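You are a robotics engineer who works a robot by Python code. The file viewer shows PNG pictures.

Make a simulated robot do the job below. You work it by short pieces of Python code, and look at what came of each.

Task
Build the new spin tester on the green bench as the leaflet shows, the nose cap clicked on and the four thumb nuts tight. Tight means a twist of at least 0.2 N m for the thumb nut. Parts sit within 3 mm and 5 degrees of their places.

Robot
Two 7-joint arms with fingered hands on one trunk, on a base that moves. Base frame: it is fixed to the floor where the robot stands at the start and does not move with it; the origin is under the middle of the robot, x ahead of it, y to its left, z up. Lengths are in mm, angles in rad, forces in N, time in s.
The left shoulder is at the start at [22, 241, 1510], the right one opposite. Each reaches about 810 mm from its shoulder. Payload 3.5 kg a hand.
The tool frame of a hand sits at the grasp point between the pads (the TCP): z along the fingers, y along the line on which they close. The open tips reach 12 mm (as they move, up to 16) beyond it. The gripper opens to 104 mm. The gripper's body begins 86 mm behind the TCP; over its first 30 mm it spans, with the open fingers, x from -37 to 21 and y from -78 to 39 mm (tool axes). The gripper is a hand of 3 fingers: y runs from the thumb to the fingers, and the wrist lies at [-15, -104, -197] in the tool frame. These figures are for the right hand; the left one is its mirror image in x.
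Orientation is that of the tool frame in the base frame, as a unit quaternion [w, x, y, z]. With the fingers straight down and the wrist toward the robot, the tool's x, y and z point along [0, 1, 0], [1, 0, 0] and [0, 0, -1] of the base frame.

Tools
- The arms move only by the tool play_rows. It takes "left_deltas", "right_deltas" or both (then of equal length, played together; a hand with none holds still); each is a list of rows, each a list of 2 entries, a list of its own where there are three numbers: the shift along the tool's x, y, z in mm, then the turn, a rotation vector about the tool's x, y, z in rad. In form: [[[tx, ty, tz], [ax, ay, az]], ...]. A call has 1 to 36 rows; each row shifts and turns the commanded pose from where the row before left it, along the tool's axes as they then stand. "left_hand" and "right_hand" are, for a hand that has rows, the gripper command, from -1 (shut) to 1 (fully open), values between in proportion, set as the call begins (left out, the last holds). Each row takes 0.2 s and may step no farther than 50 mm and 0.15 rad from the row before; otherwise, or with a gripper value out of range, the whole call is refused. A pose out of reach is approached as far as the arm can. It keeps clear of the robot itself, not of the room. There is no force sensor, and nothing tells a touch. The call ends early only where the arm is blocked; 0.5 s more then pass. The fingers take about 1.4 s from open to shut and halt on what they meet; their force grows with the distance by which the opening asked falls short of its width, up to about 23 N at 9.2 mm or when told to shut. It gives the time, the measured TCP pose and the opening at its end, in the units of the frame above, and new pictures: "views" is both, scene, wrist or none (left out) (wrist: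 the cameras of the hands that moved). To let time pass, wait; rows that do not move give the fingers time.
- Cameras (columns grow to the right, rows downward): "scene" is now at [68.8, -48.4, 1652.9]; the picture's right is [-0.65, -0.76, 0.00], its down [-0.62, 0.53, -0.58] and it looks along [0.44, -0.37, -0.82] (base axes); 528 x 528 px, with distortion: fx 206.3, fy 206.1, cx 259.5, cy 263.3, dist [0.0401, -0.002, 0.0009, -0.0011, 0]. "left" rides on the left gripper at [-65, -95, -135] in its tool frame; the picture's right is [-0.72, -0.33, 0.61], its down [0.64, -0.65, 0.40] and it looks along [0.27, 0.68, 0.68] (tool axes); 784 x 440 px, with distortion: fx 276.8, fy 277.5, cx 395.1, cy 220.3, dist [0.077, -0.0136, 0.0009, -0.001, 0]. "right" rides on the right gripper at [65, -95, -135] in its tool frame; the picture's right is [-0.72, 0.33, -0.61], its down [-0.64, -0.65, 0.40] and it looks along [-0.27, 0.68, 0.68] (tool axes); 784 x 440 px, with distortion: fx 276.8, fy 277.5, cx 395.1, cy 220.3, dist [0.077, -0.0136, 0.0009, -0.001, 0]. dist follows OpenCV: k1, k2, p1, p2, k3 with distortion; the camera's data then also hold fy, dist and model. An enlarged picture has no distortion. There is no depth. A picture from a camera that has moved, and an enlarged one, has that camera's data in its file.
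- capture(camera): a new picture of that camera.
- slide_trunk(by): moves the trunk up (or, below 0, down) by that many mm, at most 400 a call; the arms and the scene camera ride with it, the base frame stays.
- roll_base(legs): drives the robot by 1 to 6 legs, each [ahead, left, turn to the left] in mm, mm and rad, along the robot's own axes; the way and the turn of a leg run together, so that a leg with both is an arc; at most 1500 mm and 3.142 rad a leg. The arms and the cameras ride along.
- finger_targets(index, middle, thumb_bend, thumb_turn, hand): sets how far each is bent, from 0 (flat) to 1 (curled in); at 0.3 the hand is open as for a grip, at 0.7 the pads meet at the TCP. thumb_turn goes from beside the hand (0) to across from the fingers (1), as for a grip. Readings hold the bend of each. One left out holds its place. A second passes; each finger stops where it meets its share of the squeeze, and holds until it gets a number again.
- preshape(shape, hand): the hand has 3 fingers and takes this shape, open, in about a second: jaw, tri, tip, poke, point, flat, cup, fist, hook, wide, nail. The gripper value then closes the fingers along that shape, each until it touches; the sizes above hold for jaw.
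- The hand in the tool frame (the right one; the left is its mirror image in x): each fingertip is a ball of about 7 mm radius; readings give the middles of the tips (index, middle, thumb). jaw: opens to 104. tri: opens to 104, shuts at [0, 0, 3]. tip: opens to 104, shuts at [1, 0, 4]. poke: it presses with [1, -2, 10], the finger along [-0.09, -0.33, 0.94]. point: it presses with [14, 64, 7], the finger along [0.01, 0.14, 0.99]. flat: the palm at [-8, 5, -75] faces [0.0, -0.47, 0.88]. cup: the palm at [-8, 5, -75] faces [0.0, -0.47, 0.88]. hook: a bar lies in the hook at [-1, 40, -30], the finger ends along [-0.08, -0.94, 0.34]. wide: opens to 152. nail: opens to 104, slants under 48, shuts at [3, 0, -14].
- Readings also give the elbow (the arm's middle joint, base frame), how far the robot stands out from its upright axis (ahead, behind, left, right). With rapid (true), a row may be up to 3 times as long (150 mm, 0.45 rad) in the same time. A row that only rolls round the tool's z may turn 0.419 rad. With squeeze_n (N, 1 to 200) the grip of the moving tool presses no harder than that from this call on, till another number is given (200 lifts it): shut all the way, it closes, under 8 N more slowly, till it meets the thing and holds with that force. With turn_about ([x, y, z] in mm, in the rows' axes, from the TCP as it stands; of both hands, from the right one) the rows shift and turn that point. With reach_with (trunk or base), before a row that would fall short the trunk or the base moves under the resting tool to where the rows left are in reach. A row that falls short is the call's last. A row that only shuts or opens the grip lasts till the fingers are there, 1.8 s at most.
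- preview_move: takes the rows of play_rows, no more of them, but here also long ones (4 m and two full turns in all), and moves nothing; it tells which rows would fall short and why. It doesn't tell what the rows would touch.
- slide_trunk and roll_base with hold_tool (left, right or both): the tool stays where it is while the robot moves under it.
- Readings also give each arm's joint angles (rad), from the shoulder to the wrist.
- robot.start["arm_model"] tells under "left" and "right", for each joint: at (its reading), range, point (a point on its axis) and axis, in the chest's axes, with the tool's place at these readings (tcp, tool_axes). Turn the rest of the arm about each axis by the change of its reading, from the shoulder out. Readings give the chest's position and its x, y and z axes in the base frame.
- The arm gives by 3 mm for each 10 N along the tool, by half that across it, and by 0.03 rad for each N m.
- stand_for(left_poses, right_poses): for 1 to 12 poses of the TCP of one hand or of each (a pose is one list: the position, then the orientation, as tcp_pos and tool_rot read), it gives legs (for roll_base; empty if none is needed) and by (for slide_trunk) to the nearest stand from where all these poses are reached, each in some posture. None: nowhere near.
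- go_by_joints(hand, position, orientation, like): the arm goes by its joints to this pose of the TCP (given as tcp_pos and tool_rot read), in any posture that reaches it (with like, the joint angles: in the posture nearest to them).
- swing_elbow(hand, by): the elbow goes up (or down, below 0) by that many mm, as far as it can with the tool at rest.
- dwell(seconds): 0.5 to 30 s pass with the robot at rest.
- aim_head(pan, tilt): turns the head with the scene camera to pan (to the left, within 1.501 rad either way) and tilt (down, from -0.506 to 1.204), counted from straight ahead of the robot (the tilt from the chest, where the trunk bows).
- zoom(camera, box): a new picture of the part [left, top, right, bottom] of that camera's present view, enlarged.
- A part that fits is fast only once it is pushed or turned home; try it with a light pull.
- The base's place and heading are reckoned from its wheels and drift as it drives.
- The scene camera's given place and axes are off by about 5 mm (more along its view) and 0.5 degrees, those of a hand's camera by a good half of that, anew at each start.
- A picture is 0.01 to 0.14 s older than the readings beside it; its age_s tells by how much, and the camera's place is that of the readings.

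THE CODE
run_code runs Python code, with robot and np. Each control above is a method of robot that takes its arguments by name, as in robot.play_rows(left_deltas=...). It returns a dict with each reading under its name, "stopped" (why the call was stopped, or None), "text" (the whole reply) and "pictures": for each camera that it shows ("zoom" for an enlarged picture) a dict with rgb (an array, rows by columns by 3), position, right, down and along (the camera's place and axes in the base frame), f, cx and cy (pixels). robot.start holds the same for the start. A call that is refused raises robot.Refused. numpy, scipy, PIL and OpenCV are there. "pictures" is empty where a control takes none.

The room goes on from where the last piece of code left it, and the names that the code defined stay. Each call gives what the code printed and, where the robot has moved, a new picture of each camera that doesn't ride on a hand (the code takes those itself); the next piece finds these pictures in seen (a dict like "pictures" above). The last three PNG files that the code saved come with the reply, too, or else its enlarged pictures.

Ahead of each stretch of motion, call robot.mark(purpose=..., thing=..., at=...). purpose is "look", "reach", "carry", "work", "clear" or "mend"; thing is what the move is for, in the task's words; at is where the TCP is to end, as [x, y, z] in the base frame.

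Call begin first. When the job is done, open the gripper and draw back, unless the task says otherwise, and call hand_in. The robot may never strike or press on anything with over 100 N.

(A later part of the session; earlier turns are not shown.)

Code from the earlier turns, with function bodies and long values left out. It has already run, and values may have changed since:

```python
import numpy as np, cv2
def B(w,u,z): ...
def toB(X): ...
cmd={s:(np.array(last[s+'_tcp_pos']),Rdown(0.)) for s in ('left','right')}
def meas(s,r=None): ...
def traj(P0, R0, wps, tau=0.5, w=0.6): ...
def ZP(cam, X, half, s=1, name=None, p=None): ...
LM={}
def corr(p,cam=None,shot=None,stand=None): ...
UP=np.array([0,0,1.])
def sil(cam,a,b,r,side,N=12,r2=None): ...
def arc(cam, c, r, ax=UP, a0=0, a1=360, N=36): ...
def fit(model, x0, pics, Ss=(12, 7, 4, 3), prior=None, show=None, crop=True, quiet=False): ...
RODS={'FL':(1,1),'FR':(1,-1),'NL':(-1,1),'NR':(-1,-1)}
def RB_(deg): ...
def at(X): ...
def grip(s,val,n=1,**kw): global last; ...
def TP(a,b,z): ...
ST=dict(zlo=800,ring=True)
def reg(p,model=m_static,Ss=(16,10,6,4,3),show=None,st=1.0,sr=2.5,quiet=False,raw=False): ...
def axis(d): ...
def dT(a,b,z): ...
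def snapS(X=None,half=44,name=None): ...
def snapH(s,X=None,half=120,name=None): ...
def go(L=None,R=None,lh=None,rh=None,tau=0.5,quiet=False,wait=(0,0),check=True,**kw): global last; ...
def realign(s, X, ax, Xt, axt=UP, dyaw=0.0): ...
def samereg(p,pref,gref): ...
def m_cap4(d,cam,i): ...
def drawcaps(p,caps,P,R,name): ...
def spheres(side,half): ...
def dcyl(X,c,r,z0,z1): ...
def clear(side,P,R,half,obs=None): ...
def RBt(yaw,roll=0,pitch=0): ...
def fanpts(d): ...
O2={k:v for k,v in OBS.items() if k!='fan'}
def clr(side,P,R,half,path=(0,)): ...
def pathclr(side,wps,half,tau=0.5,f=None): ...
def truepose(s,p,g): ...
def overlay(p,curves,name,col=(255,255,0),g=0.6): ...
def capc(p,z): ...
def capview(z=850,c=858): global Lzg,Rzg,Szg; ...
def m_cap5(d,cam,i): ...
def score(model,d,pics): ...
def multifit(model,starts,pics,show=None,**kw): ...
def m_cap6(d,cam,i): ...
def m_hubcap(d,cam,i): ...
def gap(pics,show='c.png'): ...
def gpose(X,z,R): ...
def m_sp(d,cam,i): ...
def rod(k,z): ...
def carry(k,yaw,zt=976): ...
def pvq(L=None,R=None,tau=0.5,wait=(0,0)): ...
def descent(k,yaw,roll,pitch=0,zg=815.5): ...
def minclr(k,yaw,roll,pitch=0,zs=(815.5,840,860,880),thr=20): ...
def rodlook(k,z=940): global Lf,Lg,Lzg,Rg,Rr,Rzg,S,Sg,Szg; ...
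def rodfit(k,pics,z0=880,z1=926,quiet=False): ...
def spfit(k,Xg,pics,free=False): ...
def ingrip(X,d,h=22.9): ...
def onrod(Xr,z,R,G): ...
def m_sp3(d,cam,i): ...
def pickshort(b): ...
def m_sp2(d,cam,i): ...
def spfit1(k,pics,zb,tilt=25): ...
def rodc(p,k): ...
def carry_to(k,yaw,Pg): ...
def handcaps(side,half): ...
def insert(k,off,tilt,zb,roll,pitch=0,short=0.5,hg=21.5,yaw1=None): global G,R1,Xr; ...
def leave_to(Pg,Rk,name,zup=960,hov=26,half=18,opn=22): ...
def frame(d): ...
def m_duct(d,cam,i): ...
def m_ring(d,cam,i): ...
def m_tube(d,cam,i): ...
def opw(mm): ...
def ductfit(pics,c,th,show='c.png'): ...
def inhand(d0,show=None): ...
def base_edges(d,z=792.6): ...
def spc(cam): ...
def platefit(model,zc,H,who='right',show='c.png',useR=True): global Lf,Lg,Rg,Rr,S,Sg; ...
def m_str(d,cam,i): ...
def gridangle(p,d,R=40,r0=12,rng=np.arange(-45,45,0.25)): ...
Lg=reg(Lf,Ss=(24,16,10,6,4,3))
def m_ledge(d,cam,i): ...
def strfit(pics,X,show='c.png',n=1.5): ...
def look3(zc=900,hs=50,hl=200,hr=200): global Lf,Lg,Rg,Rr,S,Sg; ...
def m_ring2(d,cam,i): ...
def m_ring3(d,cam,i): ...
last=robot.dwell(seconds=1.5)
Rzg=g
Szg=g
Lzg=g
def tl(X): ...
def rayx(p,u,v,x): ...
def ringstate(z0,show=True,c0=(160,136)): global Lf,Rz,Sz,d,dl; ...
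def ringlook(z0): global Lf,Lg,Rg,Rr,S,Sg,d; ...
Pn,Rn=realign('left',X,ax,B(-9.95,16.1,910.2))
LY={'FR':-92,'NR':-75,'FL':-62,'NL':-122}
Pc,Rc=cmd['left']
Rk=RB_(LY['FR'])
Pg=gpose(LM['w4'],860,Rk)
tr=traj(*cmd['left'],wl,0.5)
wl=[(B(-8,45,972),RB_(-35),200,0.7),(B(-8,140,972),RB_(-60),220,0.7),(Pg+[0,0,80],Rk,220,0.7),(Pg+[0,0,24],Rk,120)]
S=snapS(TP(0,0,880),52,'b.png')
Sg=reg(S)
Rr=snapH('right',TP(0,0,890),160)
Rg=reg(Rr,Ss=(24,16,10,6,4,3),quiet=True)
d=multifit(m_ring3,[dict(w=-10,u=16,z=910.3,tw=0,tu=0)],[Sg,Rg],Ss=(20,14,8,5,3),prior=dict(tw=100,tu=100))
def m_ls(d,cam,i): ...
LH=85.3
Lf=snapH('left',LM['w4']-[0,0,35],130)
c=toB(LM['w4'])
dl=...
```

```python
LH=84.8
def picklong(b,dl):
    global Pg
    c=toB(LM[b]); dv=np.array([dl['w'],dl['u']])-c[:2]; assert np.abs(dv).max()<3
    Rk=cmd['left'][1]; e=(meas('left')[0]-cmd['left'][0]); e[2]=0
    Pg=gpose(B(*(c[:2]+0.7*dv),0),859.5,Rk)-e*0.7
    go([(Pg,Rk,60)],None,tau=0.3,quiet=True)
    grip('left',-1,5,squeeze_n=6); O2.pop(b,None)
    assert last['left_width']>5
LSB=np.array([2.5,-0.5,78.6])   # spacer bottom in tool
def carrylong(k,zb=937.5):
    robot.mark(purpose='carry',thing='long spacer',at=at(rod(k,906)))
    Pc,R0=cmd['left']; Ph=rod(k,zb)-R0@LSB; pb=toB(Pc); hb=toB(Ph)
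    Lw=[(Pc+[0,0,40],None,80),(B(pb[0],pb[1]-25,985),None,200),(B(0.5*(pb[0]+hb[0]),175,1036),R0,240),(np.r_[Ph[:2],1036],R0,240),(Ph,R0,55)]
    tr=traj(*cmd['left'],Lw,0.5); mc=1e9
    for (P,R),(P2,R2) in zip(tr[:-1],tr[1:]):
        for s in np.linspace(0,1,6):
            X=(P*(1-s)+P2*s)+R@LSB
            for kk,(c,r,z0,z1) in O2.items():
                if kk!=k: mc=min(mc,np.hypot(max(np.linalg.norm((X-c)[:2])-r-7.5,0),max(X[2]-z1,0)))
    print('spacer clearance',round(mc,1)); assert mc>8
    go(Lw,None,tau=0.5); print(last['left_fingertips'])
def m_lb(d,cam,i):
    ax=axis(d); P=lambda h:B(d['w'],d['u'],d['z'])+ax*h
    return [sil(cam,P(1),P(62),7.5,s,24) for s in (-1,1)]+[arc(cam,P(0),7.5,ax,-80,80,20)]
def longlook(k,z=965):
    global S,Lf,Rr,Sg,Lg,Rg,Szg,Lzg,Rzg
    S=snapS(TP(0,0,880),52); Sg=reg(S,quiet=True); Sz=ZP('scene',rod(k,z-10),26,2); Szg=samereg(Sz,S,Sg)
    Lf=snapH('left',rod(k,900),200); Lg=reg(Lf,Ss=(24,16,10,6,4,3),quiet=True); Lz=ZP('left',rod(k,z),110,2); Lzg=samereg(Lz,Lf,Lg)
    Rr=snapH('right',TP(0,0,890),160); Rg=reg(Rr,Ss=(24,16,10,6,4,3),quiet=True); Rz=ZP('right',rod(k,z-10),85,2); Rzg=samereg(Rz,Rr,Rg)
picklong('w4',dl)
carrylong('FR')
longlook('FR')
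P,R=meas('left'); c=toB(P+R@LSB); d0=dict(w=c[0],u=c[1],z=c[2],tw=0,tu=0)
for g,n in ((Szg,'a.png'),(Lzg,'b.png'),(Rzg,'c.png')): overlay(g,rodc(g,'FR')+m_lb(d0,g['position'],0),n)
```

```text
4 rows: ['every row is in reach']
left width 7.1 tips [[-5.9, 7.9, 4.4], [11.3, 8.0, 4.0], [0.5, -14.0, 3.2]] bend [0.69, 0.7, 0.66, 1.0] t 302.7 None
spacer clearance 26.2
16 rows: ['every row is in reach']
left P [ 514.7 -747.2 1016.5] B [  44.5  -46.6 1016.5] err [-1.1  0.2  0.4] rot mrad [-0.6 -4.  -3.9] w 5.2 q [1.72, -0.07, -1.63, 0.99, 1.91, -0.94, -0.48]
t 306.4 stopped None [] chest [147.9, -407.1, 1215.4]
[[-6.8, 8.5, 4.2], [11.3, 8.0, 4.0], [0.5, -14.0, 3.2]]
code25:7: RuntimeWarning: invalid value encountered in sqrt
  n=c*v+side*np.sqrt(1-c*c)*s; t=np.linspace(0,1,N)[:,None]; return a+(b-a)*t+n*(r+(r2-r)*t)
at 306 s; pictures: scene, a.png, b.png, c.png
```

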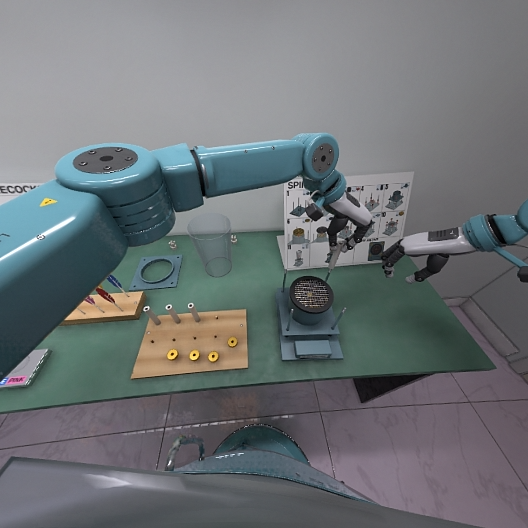

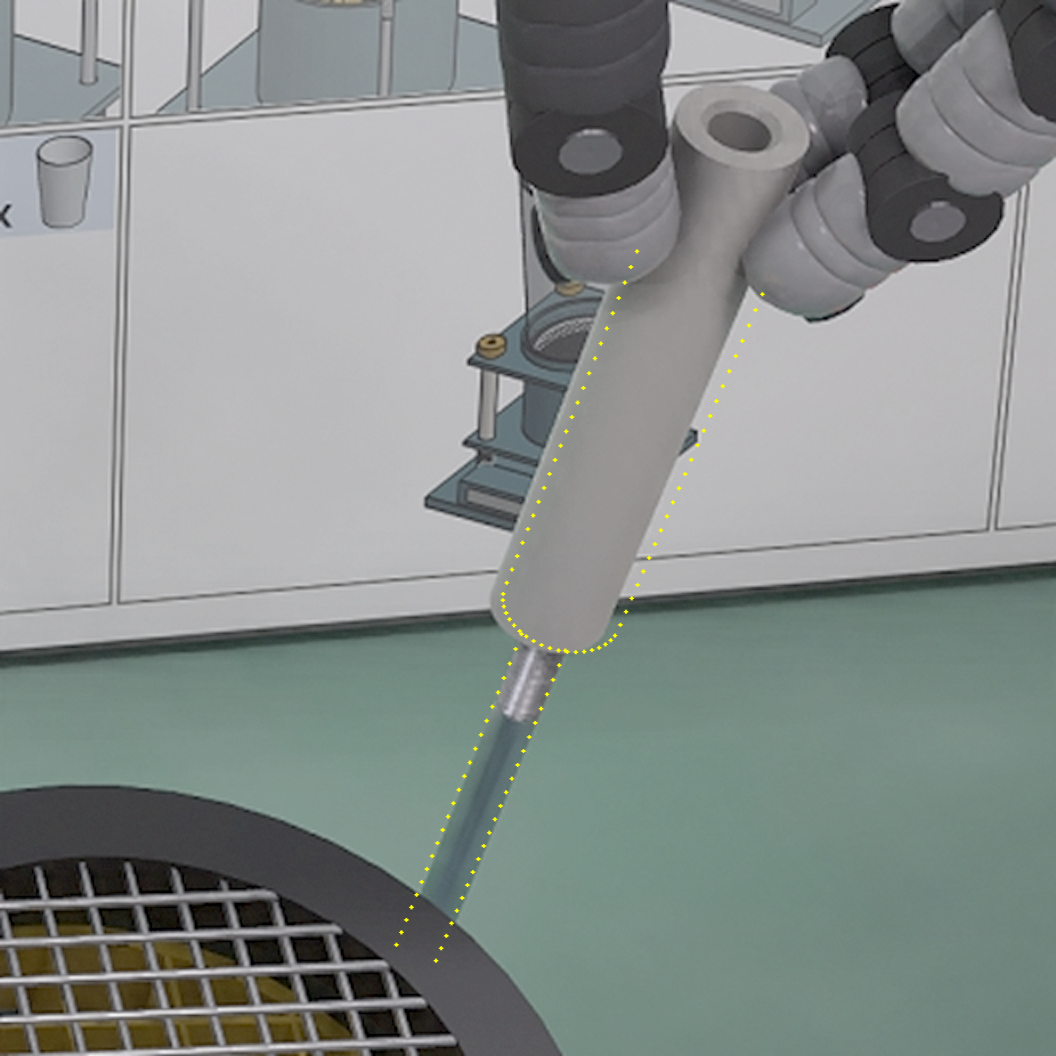

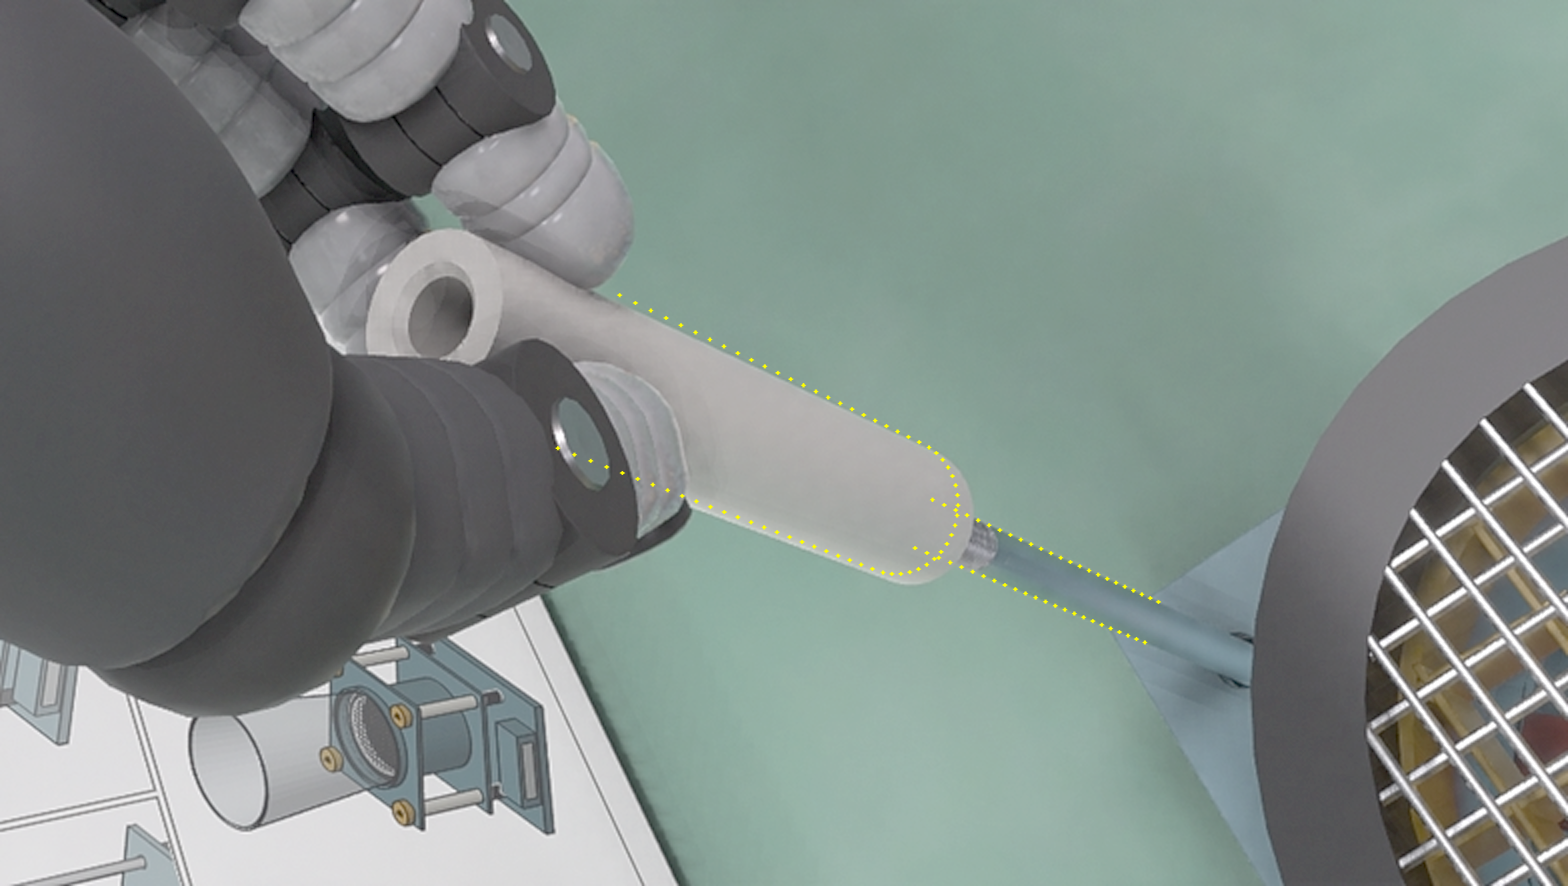

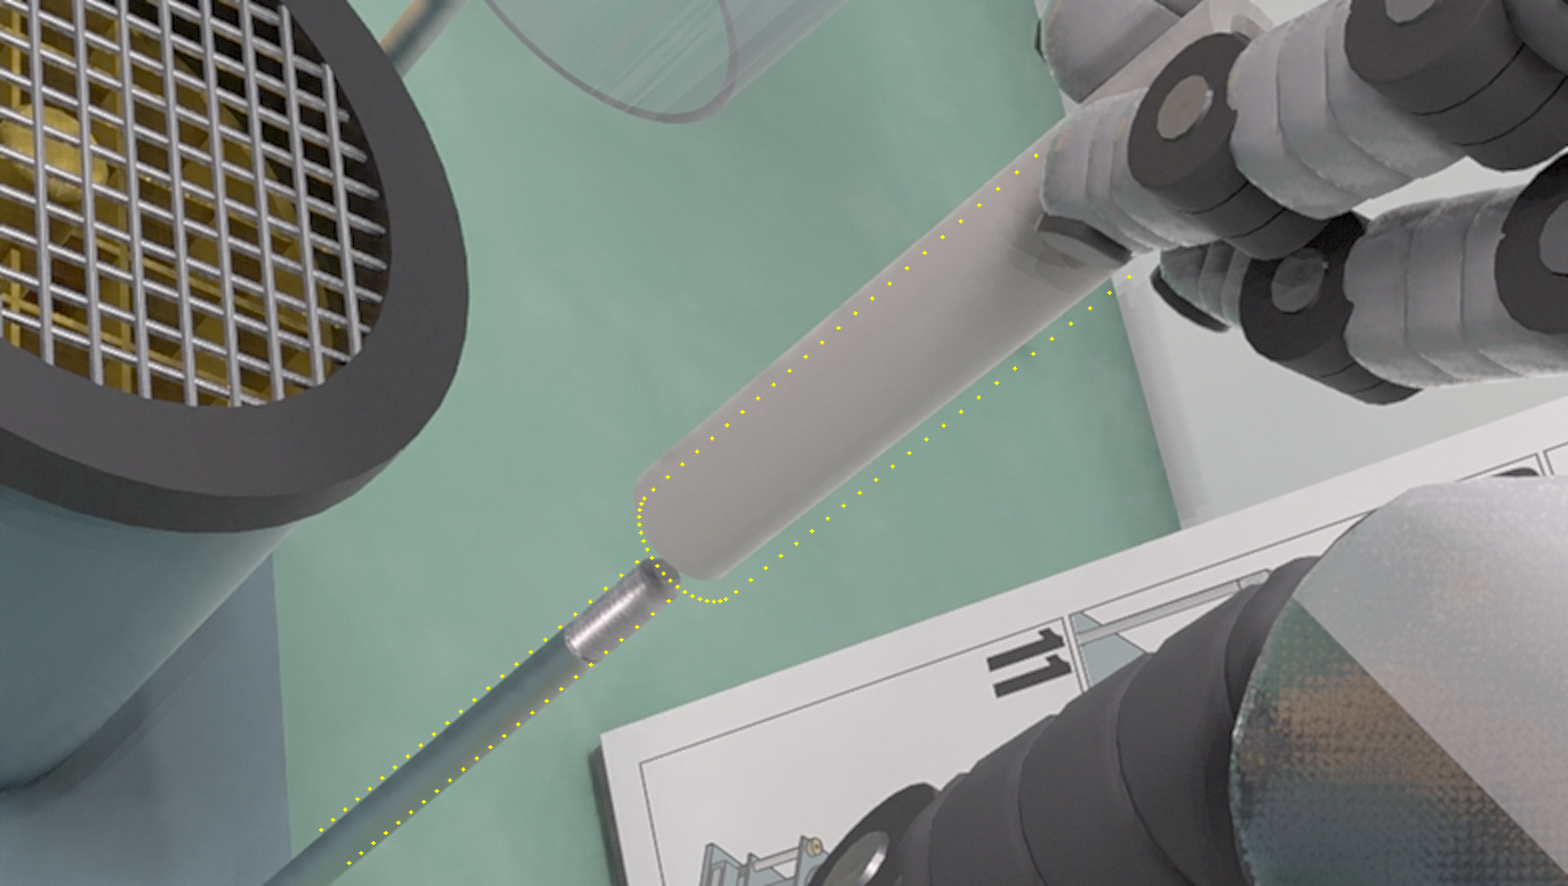

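```python
import warnings; warnings.filterwarnings('ignore')
def longfit(k,show='a.png',use=None):
    P,R=meas('left'); c=toB(P+R@LSB); pics=use or [Szg,Lzg,Rzg]
    st=[dict(w=c[0]+a,u=c[1]+b,z=c[2],tw=0,tu=0) for a,b in ((0,0),(2,0),(-2,0),(0,2),(0,-2),(-2,2),(2,2),(2,-2),(-2,-2))]
    d=multifit(m_lb,st,pics,Ss=(24,14,8,5,3),prior=dict(tw=60,tu=60),show=show)
    Xr=rodfit(k,pics,z0=895,z1=928); r=toB(Xr)
    print('offset %.1f %.1f z %.1f tilt %.0f %.0f'%(d['w']-r[0],d['u']-r[1],d['z'],d['tw'],d['tu']),'in tool',(R.T@(B(d['w'],d['u'],d['z'])-P)).round(1))
    return d,Xr
d,Xr=longfit('FR')
```

```text
0.746 {'w': 46.3, 'u': -43.9, 'z': 938.5, 'tw': 15.5, 'tu': -14.2}
0.746 {'w': 46.3, 'u': -43.9, 'z': 938.5, 'tw': 15.5, 'tu': -14.2}
0.746 {'w': 46.3, 'u': -43.9, 'z': 938.5, 'tw': 15.5, 'tu': -14.2}
rod shift 0.19 -0.32
offset -2.0 2.5 z 938.5 tilt 16 -14 in tool [ 1.4 -2.7 78. ]
at 306 s; pictures: a.png
```

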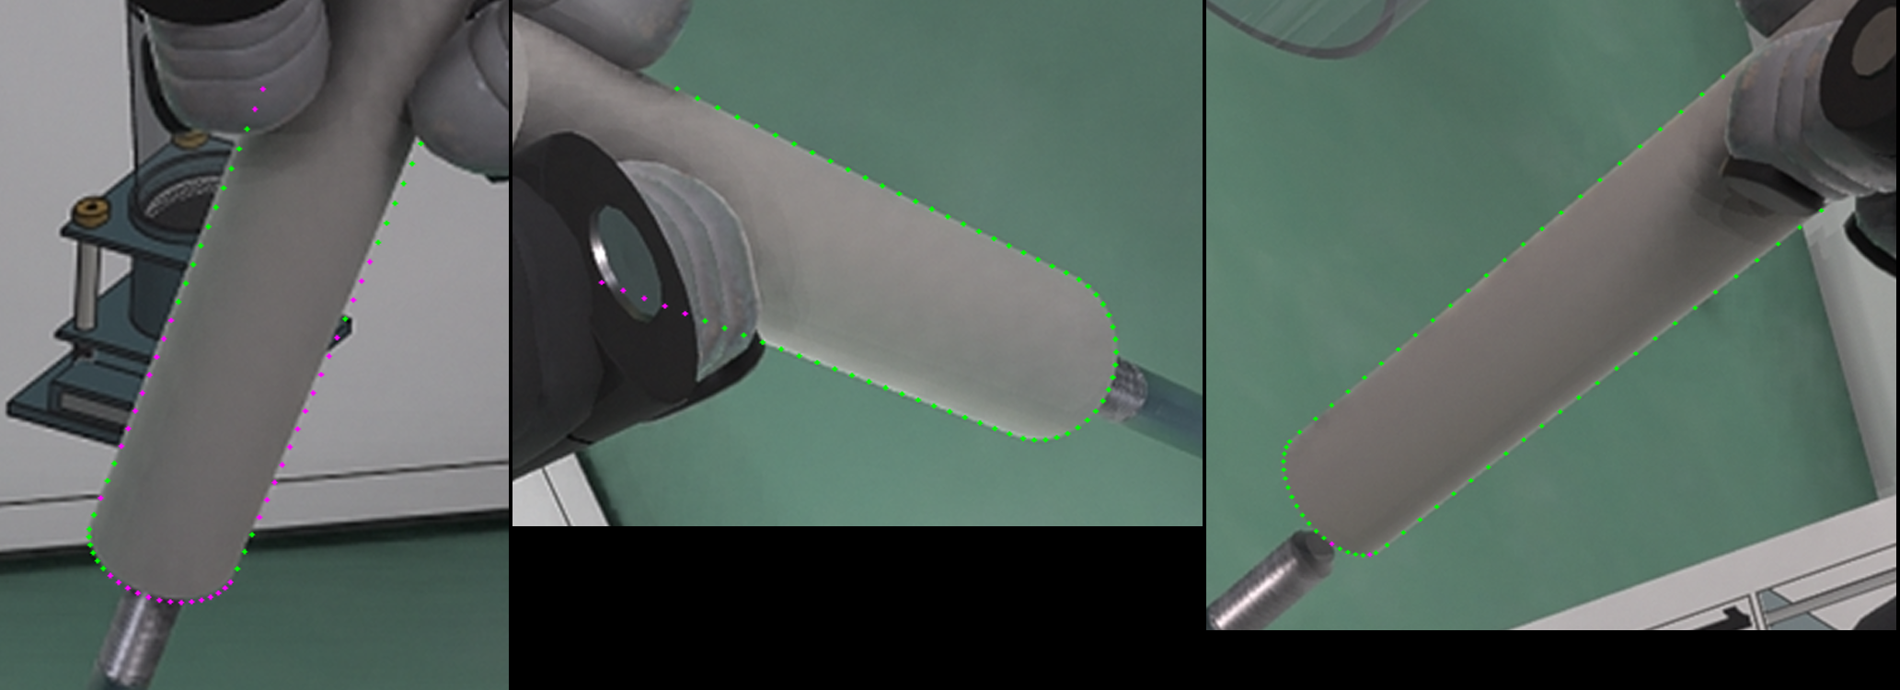

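```python
def startlong(k,d,Xr):
    global Pn,Rn,ZN
    X=B(d['w'],d['u'],d['z']); ZN=935.5
    Pn,Rn=realign('left',X,axis(d),np.r_[Xr[:2],ZN])
    go([(Pn,Rn,12),(Pn+[0,0,-6],Rn,18),(Pn+[0,0,-13],Rn,35)],None,tau=0.3)
    print(last['left_fingertips'])
    longlook(k,950); return longfit(k)
d,Xr=startlong('FR',d,Xr)
```

```text
6 rows: ['every row is in reach']
left P [ 515.3 -748.9 1000.2] B [  45.5  -48.1 1000.2] err [-0.8  0.1  0.1] rot mrad [ 3.3 -4.9 -3.8] w 5.2 q [1.7, -0.06, -1.65, 1.01, 1.87, -0.9, -0.47]
t 307.9 stopped None [] chest [147.9, -407.1, 1215.4]
[[-6.8, 8.5, 4.2], [11.3, 8.0, 4.0], [0.5, -14.0, 3.2]]
0.792 {'w': 48.4, 'u': -46.1, 'z': 922.3, 'tw': 0.5, 'tu': 1.6}
0.792 {'w': 48.4, 'u': -46.1, 'z': 922.3, 'tw': 0.5, 'tu': 1.6}
0.792 {'w': 48.4, 'u': -46.1, 'z': 922.3, 'tw': 0.5, 'tu': 1.6}
rod shift 0.23 -0.36
offset 0.1 0.4 z 922.3 tilt 0 2 in tool [ 1.2 -2.8 78. ]
at 308 s; pictures: scene, a.png
```

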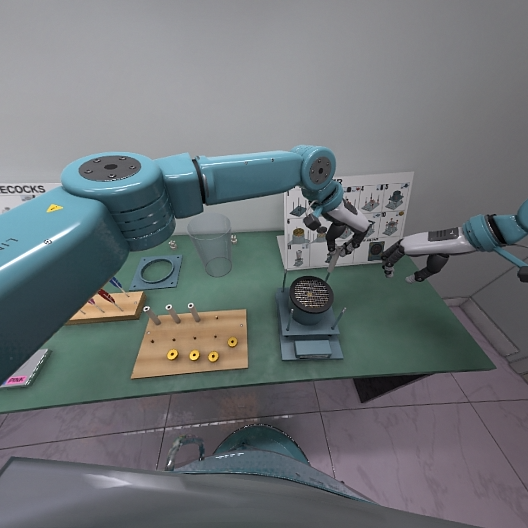

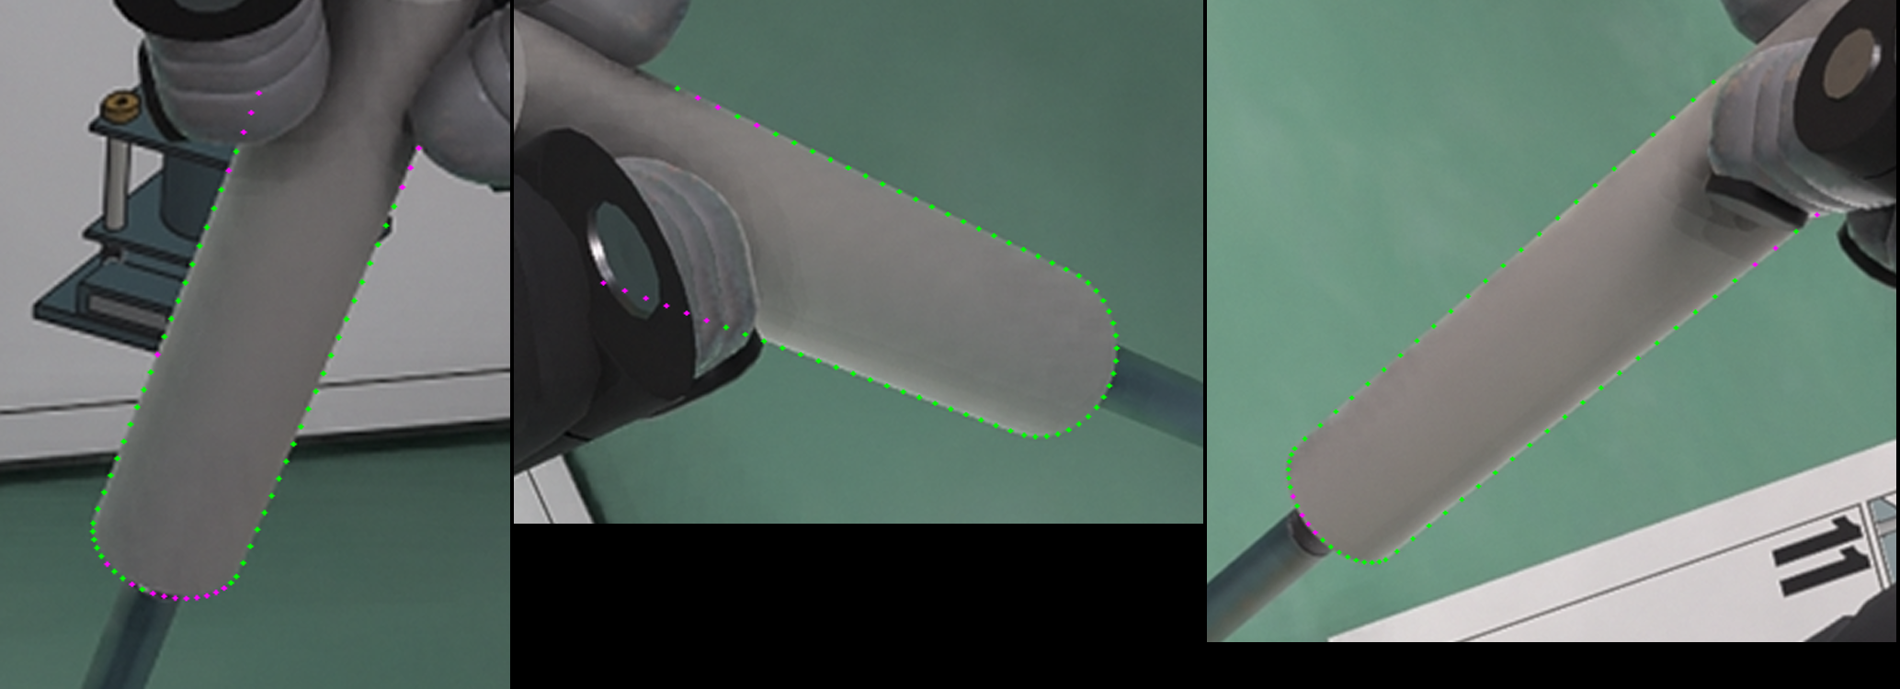

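```python
def seatlong(k,d,Xr):
    Pc,Rc=cmd['left']; dz=827.2-d['z']; print('dz',dz)
    go([(Pc+[0,0,dz+12],Rc,110),(Pc+[0,0,dz],Rc,35)],None,tau=0.3)
    print(last['left_fingertips'])
seatlong('FR',d,Xr)
Rr=snapH('right',TP(0,0,890),160,'a.png')
```

```text
dz -95.05310969104517
7 rows: ['every row is in reach']
left P [ 515.6 -747.8  903.9] B [ 45.5 -47.  903.9] err [-0.5  1.2 -1.1] rot mrad [ 3.3 -4.9 -3.8] w 5.2 q [1.49, -0.1, -1.63, 0.92, 1.75, -0.82, -0.56]
t 309.7 stopped None [] chest [147.9, -406.2, 1213.5]
[[-6.8, 8.5, 4.2], [11.3, 8.0, 4.0], [0.5, -14.0, 3.2]]
at 310 s; pictures: scene, a.png
```

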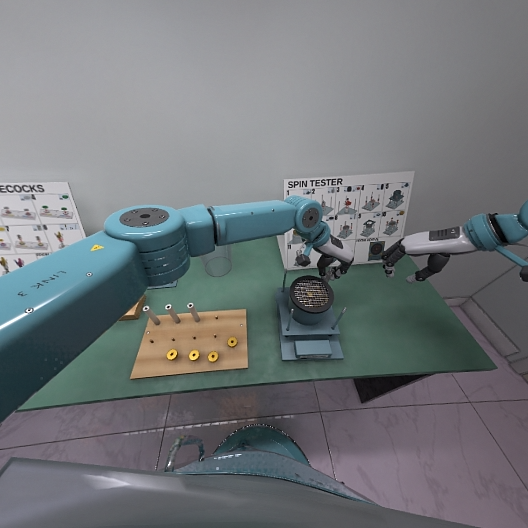

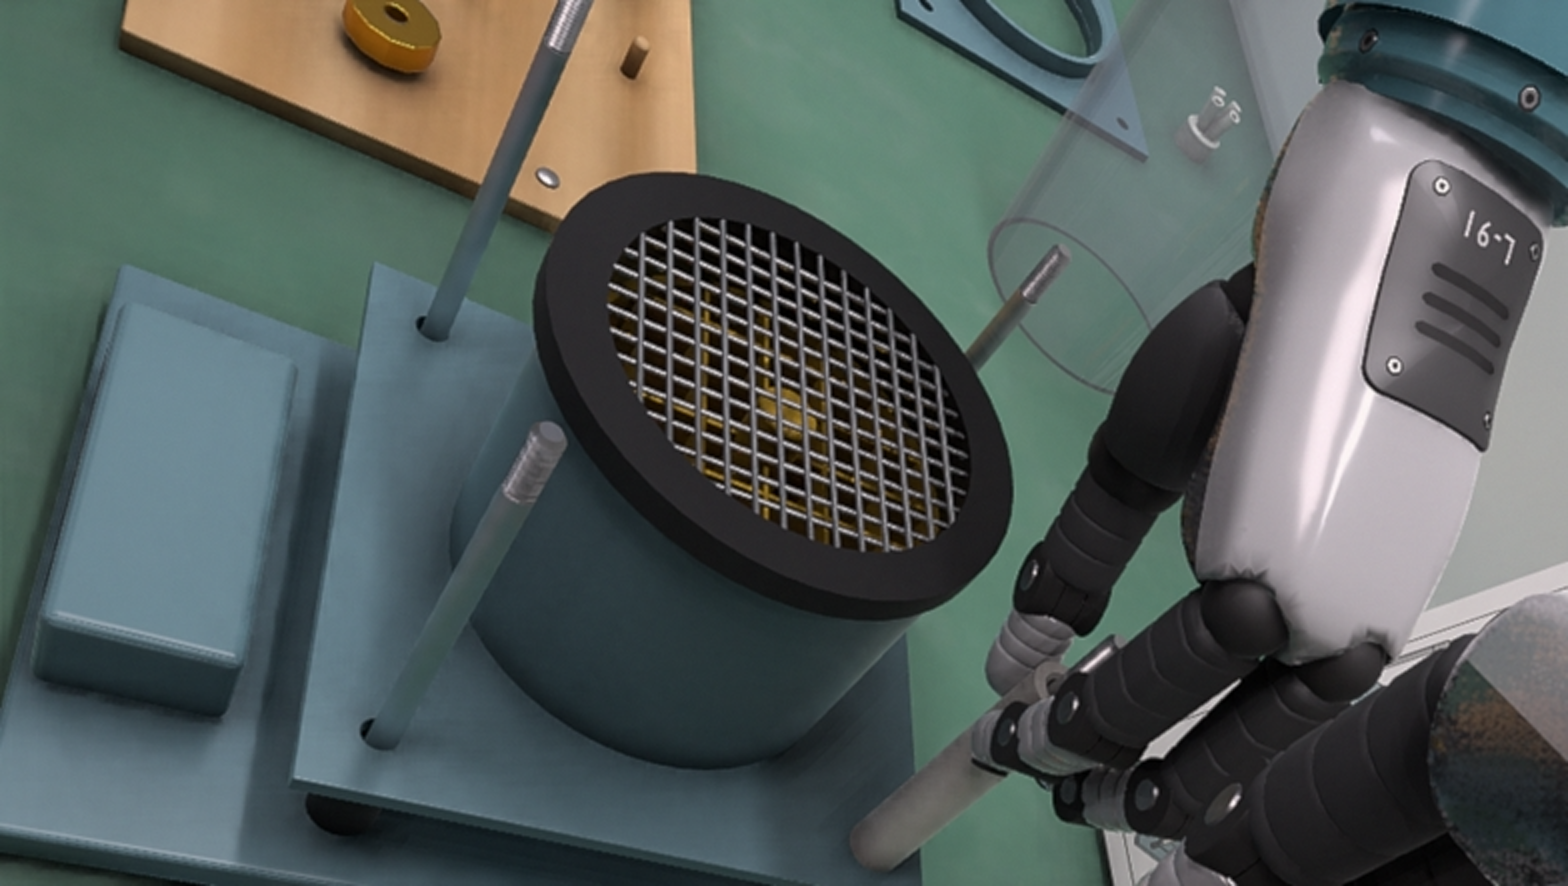

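```python
DONE=set()
def m_static2(cam):
    out=[]
    for k,(a,b) in RODS.items():
        P=lambda z:TP(a*59.94,b*59.94,z)
        if k in DONE:
            out+=[sil(cam,P(ST.get('zr',914)),P(929.5),2.93,s,8) for s in (-1,1)]+[sil(cam,P(830),P(ST.get('zs',908)),7.5,s,8) for s in (-1,1)]
        else: out+=[sil(cam,P(ST['zlo']),P(929.5),2.93,s,14) for s in (-1,1)]
        if ST.get('tips',True): out+=[arc(cam,P(932.4),2.0,UP,0,330,12)]
    for f in ST.get('more',[]): out+=[c for c in f(cam) if np.isfinite(c).all()]
    return [c for c in out if np.isfinite(c).all()]
reg.__defaults__=(m_static2,)+reg.__defaults__[1:]
def nextlong(kdone,b,k):
    global dl,Lf
    DONE.add(kdone); O2['s'+kdone]=(rod(kdone,0),7.5,827,912)
    Pc,Rc=cmd['left']; Rk=RB_(LY[k]); Pg=gpose(LM[b],860,Rk); gb=toB(Pc); pb=toB(Pg)
    robot.mark(purpose='clear',thing='long spacer',at=at(Pc+[0,0,60]))
    grip('left',opw(26),1,squeeze_n=20)
    wl=[(Pc+[0,0,40],Rc,130),(Pc+[0,0,66],Rc,180),(B(0.5*(gb[0]+pb[0]),170,968),Rk,260,0.7),(Pg+dT(0,-20,75),Rk,260,0.7),(Pg+[0,0,24],Rk,130)]
    pathclr('left',wl,13)
    robot.mark(purpose='reach',thing='long spacer',at=at(Pg))
    go(wl)
    Lf=snapH('left',LM[b]-[0,0,35],130); c=toB(LM[b])
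    dl=fit(m_ls,dict(w=c[0],u=c[1],z=784.6,H=84.8,r=7.5,tw=0,tu=0),[corr(Lf)],Ss=(20,12,7,4,3),prior=dict(z=.01,tw=3,tu=3),show='p.png')
    s_=score(m_ls,dl,[corr(Lf)]); print(c,s_); assert s_>0.55
nextlong('FR','w3','NR')
```

```text
left width 24.0 tips [[-7.2, 20.0, 4.1], [11.2, 20.3, 3.3], [0.2, -20.8, 3.6]] bend [0.6, 0.6, 0.61, 1.0] t 311.1 None
14 {'FL': (25.9, 'm3', 5), 'FR': (-0.8, 't3', 0), 'NL': (87.7, 'i3', 6), 'NR': (99.4, 'i1', 0), 'w1': (80.3, 't2', 13), 'w2': (31.7, 't3', 13), 'w3': (7.3, 't3', 13), 'tube': (109.7, 'p2', 13), 'duct': (15.3, 't3', 0), 'mesh': (9.1, 't2', 0), 'sFR': (-5.3, 't3', 0), 'fan': (57.2, 't3', 0)}
14 rows: ['every row is in reach']
Traceback (most recent call last):
  File "code185", line 27, in <module>
    nextlong('FR','w3','NR')
    ~~~~~~~~^^^^^^^^^^^^^^^^
  File "code185", line 23, in nextlong
    go(wl)
    ~~^^^^
  File "code39", line 24, in go
    r=robot.play_rows(**a,**kw); last=r
Refused: row 6 steps farther than a row can; nothing moved
at 311 s; pictures: scene
```

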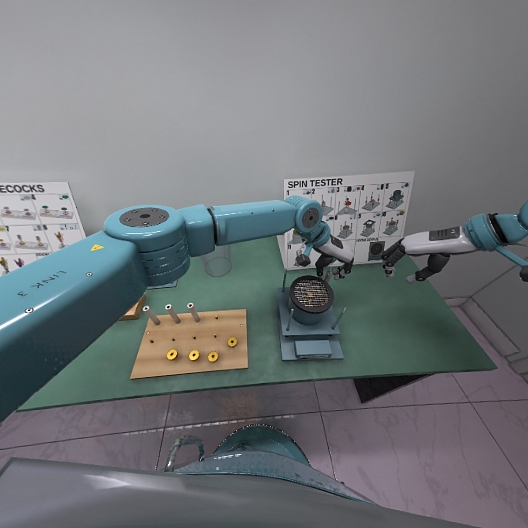

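```python
def nextlong(kdone,b,k,opened=False):
    global dl,Lf
    DONE.add(kdone); O2['s'+kdone]=(rod(kdone,0),7.5,827,912)
    Pc,Rc=cmd['left']; Rk=RB_(LY[k]); Pg=gpose(LM[b],860,Rk); gb=toB(Pc); pb=toB(Pg)
    if not opened:
        robot.mark(purpose='clear',thing='long spacer',at=at(Pc+[0,0,60]))
        grip('left',opw(25),1,squeeze_n=20)
    wl=[(Pc+[0,0,40],Rc,130),(Pc+[0,0,66],Rc,180),(B(0.5*(gb[0]+pb[0]),170,968),Rk,235,0.7),(Pg+dT(0,-20,75),Rk,235,0.7),(Pg+[0,0,24],Rk,130)]
    pathclr('left',wl,20)
    robot.mark(purpose='reach',thing='long spacer',at=at(Pg))
    go(wl)
    Lf=snapH('left',LM[b]-[0,0,35],130); c=toB(LM[b])
    dl=fit(m_ls,dict(w=c[0],u=c[1],z=784.6,H=84.8,r=7.5,tw=0,tu=0),[corr(Lf)],Ss=(20,12,7,4,3),prior=dict(z=.01,tw=3,tu=3),show='p.png')
    s_=score(m_ls,dl,[corr(Lf)]); print(c,s_); assert s_>0.55
nextlong('FR','w3','NR',opened=True)
for k,yws in (('NR',(-75,-60,-50)),('FL',(-62,-50,-40)),('NL',(-122,-130,-140,-150))):
    for yw in yws:
        R=RB_(yw); P=gpose(rod(k,0),901.5,R); c={a:b for a,b in clr('left',P,R,20).items() if a!=k and a!='fan'}; m=min(c,key=lambda a:c[a][0])
        print(k,yw,m,c[m],pvq([(gpose(rod(k,0),1033,R),R,400,2),(P,R,400,2)]))
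```

```text
15 {'FL': (25.9, 'm3', 6), 'FR': (6.1, 't3', 0), 'NL': (88.4, 'i3', 6), 'NR': (100.3, 'i1', 0), 'w1': (75.5, 't2', 14), 'w2': (25.9, 't3', 14), 'w3': (10.8, 't3', 14), 'tube': (109.5, 'm1', 10), 'duct': (11.6, 't3', 0), 'mesh': (6.4, 't3', 0), 'sFR': (1.6, 't3', 0), 'fan': (54.5, 't3', 0)}
15 rows: ['every row is in reach']
left P [ 576.1 -372.1  888. ] B [ -1.2 330.7 888. ] err [1.5 0.5 0.3] rot mrad [ 2.  -0.  -9.1] w 24.0 q [1.61, 1.18, -1.92, 2.05, 1.57, -0.59, -0.38]
t 314.6 stopped None [] chest [147.9, -406.3, 1213.3]
{'w': (-0.94, 0.05), 'u': (330.54, 0.05), 'z': (784.6, 0.01), 'H': (84.28, 0.31), 'r': (7.51, 0.02), 'tw': (1.62, 2.01), 'tu': (0.26, 1.75)} inl 76 / 88
[ -0.1 330.9 870. ] 0.8439418085864102
NR -75 mesh (14.5, 't3') True
NR -60 mesh (20.1, 't3') True
NR -50 mesh (15.7, 'm2') True
FL -62 mesh (10.1, 'i2') True
FL -50 mesh (15.6, 'i2') True
FL -40 mesh (18.6, 't3') True
NL -122 mesh (6.4, 'm2') True
NL -130 mesh (10.1, 'm2') True
NL -140 mesh (14.8, 'm2') True
NL -150 mesh (19.6, 'm3') True
at 315 s; pictures: scene, p.png
```

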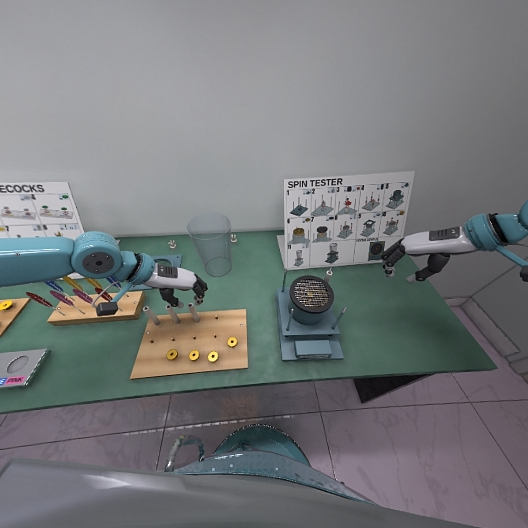

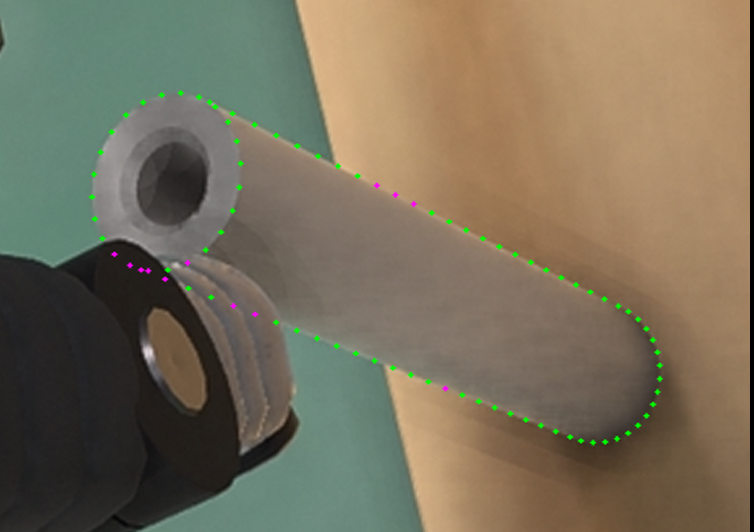

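```python
LY.update(NL=-132,FL=-58); LSB=np.array([1.5,-2.5,78.2])
picklong('w3',dl)
carrylong('NR',zb=937)
longlook('NR'); d,Xr=longfit('NR')
```

```text
4 rows: ['every row is in reach']
left width 5.8 tips [[-5.5, 11.0, 4.5], [10.7, 9.2, 3.9], [-0.6, -10.9, 3.2]] bend [0.67, 0.68, 0.68, 1.0] t 317.9 None
spacer clearance 25.6
17 rows: ['every row is in reach']
left P [ 401.8 -711.9 1014.7] B [ -73.8  -44.2 1014.7] err [-1.3  0.2 -0.5] rot mrad [ 4.  -2.  -7.1] w 3.6 q [1.85, 0.01, -1.73, 1.66, 1.34, -0.86, 0.65]
t 321.7 stopped None [] chest [147.2, -405.9, 1214.6]
[[-6.9, 9.8, 3.7], [11.0, 9.9, 5.1], [-0.6, -10.9, 3.2]]
0.589 {'w': -75.8, 'u': -42.5, 'z': 937.6, 'tw': 73.7, 'tu': -4.6}
0.589 {'w': -75.8, 'u': -42.5, 'z': 937.6, 'tw': 73.3, 'tu': -5.6}
0.583 {'w': -75.7, 'u': -42.5, 'z': 937.6, 'tw': 73.0, 'tu': -6.6}
rod shift -0.04 -0.18
offset -4.0 -1.0 z 937.6 tilt 74 -5 in tool [-1.6 -1.9 77.1]
at 322 s; pictures: scene, a.png
```

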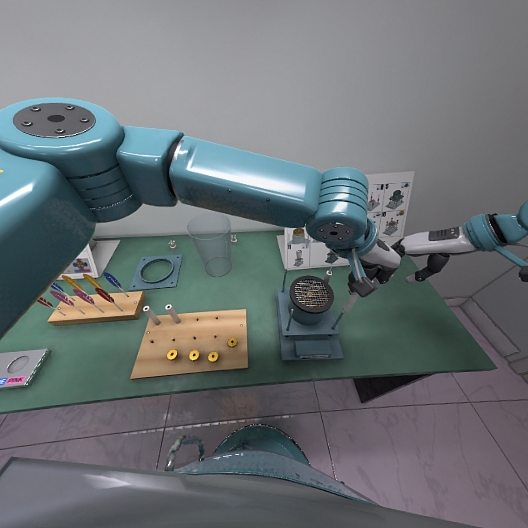

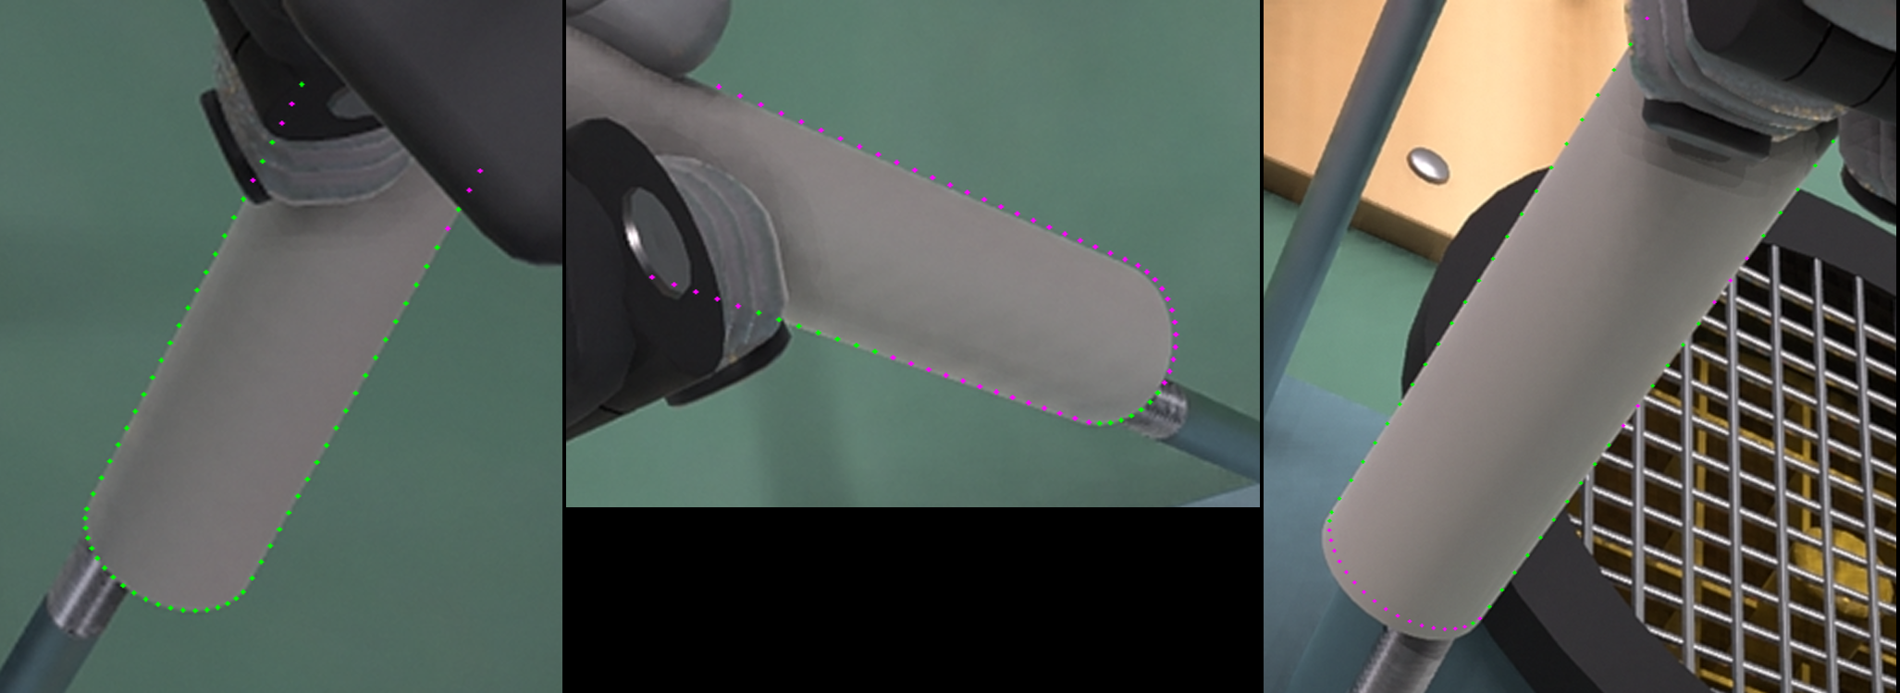

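```python
def reg1(p,k,z0=890):
    m=lambda cam:[sil(cam,rod(k,z0),rod(k,926),2.93,s,30) for s in (-1,1)]
    return reg(p,model=m,Ss=(12,8,5,3),raw=True,quiet=True,st=0.5,sr=2)
def longfit(k,show='a.png',use=None,d0=None):
    P,R=meas('left'); c=toB(P+R@LSB); pics=[reg1(p,k) for p in (use or [Szg,Lzg,Rzg])]
    st=[dict(w=c[0]+a,u=c[1]+b,z=c[2],tw=-a*15,tu=-b*15) for a,b in ((0,0),(2,0),(-2,0),(0,2),(0,-2),(-2,2),(2,2),(2,-2),(-2,-2),(-4,0),(4,0))]
    if d0: st+=[dict(d0,z=d0['z']+dz,w=d0['w']+dw) for dz in (-1.5,0,1.5) for dw in (-1,0,1)]
    d=multifit(m_lb,st,pics,Ss=(24,14,8,5,3),prior=dict(tw=100,tu=100),show=show)
    Xr=rod(k,0); r=toB(Xr)
    print('offset %.1f %.1f z %.1f tilt %.0f %.0f'%(d['w']-r[0],d['u']-r[1],d['z'],d['tw'],d['tu']),'in tool',(R.T@(B(d['w'],d['u'],d['z'])-P)).round(1))
    return d,Xr
d_,_=longfit('NR',d0=d)
d1,_=longfit('NR',d0=d,use=[Szg,Rzg],show='b.png')
d2,_=longfit('NR',d0=d,use=[Lzg,Rzg],show='c.png')
```

```text
0.724 {'w': -75.7, 'u': -42.3, 'z': 938.7, 'tw': 72.2, 'tu': -8.9}
0.724 {'w': -75.7, 'u': -42.3, 'z': 938.7, 'tw': 72.3, 'tu': -8.9}
0.724 {'w': -75.7, 'u': -42.3, 'z': 938.7, 'tw': 72.3, 'tu': -8.9}
offset -4.0 -1.0 z 938.7 tilt 72 -9 in tool [-1.5 -2.1 76. ]
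0.777 {'w': -75.8, 'u': -42.3, 'z': 937.0, 'tw': 71.7, 'tu': -10.2}
0.777 {'w': -75.8, 'u': -42.3, 'z': 937.0, 'tw': 71.7, 'tu': -10.2}
0.776 {'w': -75.8, 'u': -42.3, 'z': 937.1, 'tw': 71.8, 'tu': -10.1}
offset -4.1 -1.0 z 937.0 tilt 72 -10 in tool [-1.6 -2.1 77.7]
0.746 {'w': -75.8, 'u': -42.2, 'z': 937.0, 'tw': 72.9, 'tu': -7.1}
0.746 {'w': -75.8, 'u': -42.2, 'z': 937.0, 'tw': 72.9, 'tu': -7.1}
0.746 {'w': -75.8, 'u': -42.2, 'z': 937.0, 'tw': 72.9, 'tu': -7.1}
offset -4.1 -1.0 z 937.0 tilt 73 -7 in tool [-1.6 -2.1 77.7]
at 322 s; pictures: a.png, b.png, c.png
```

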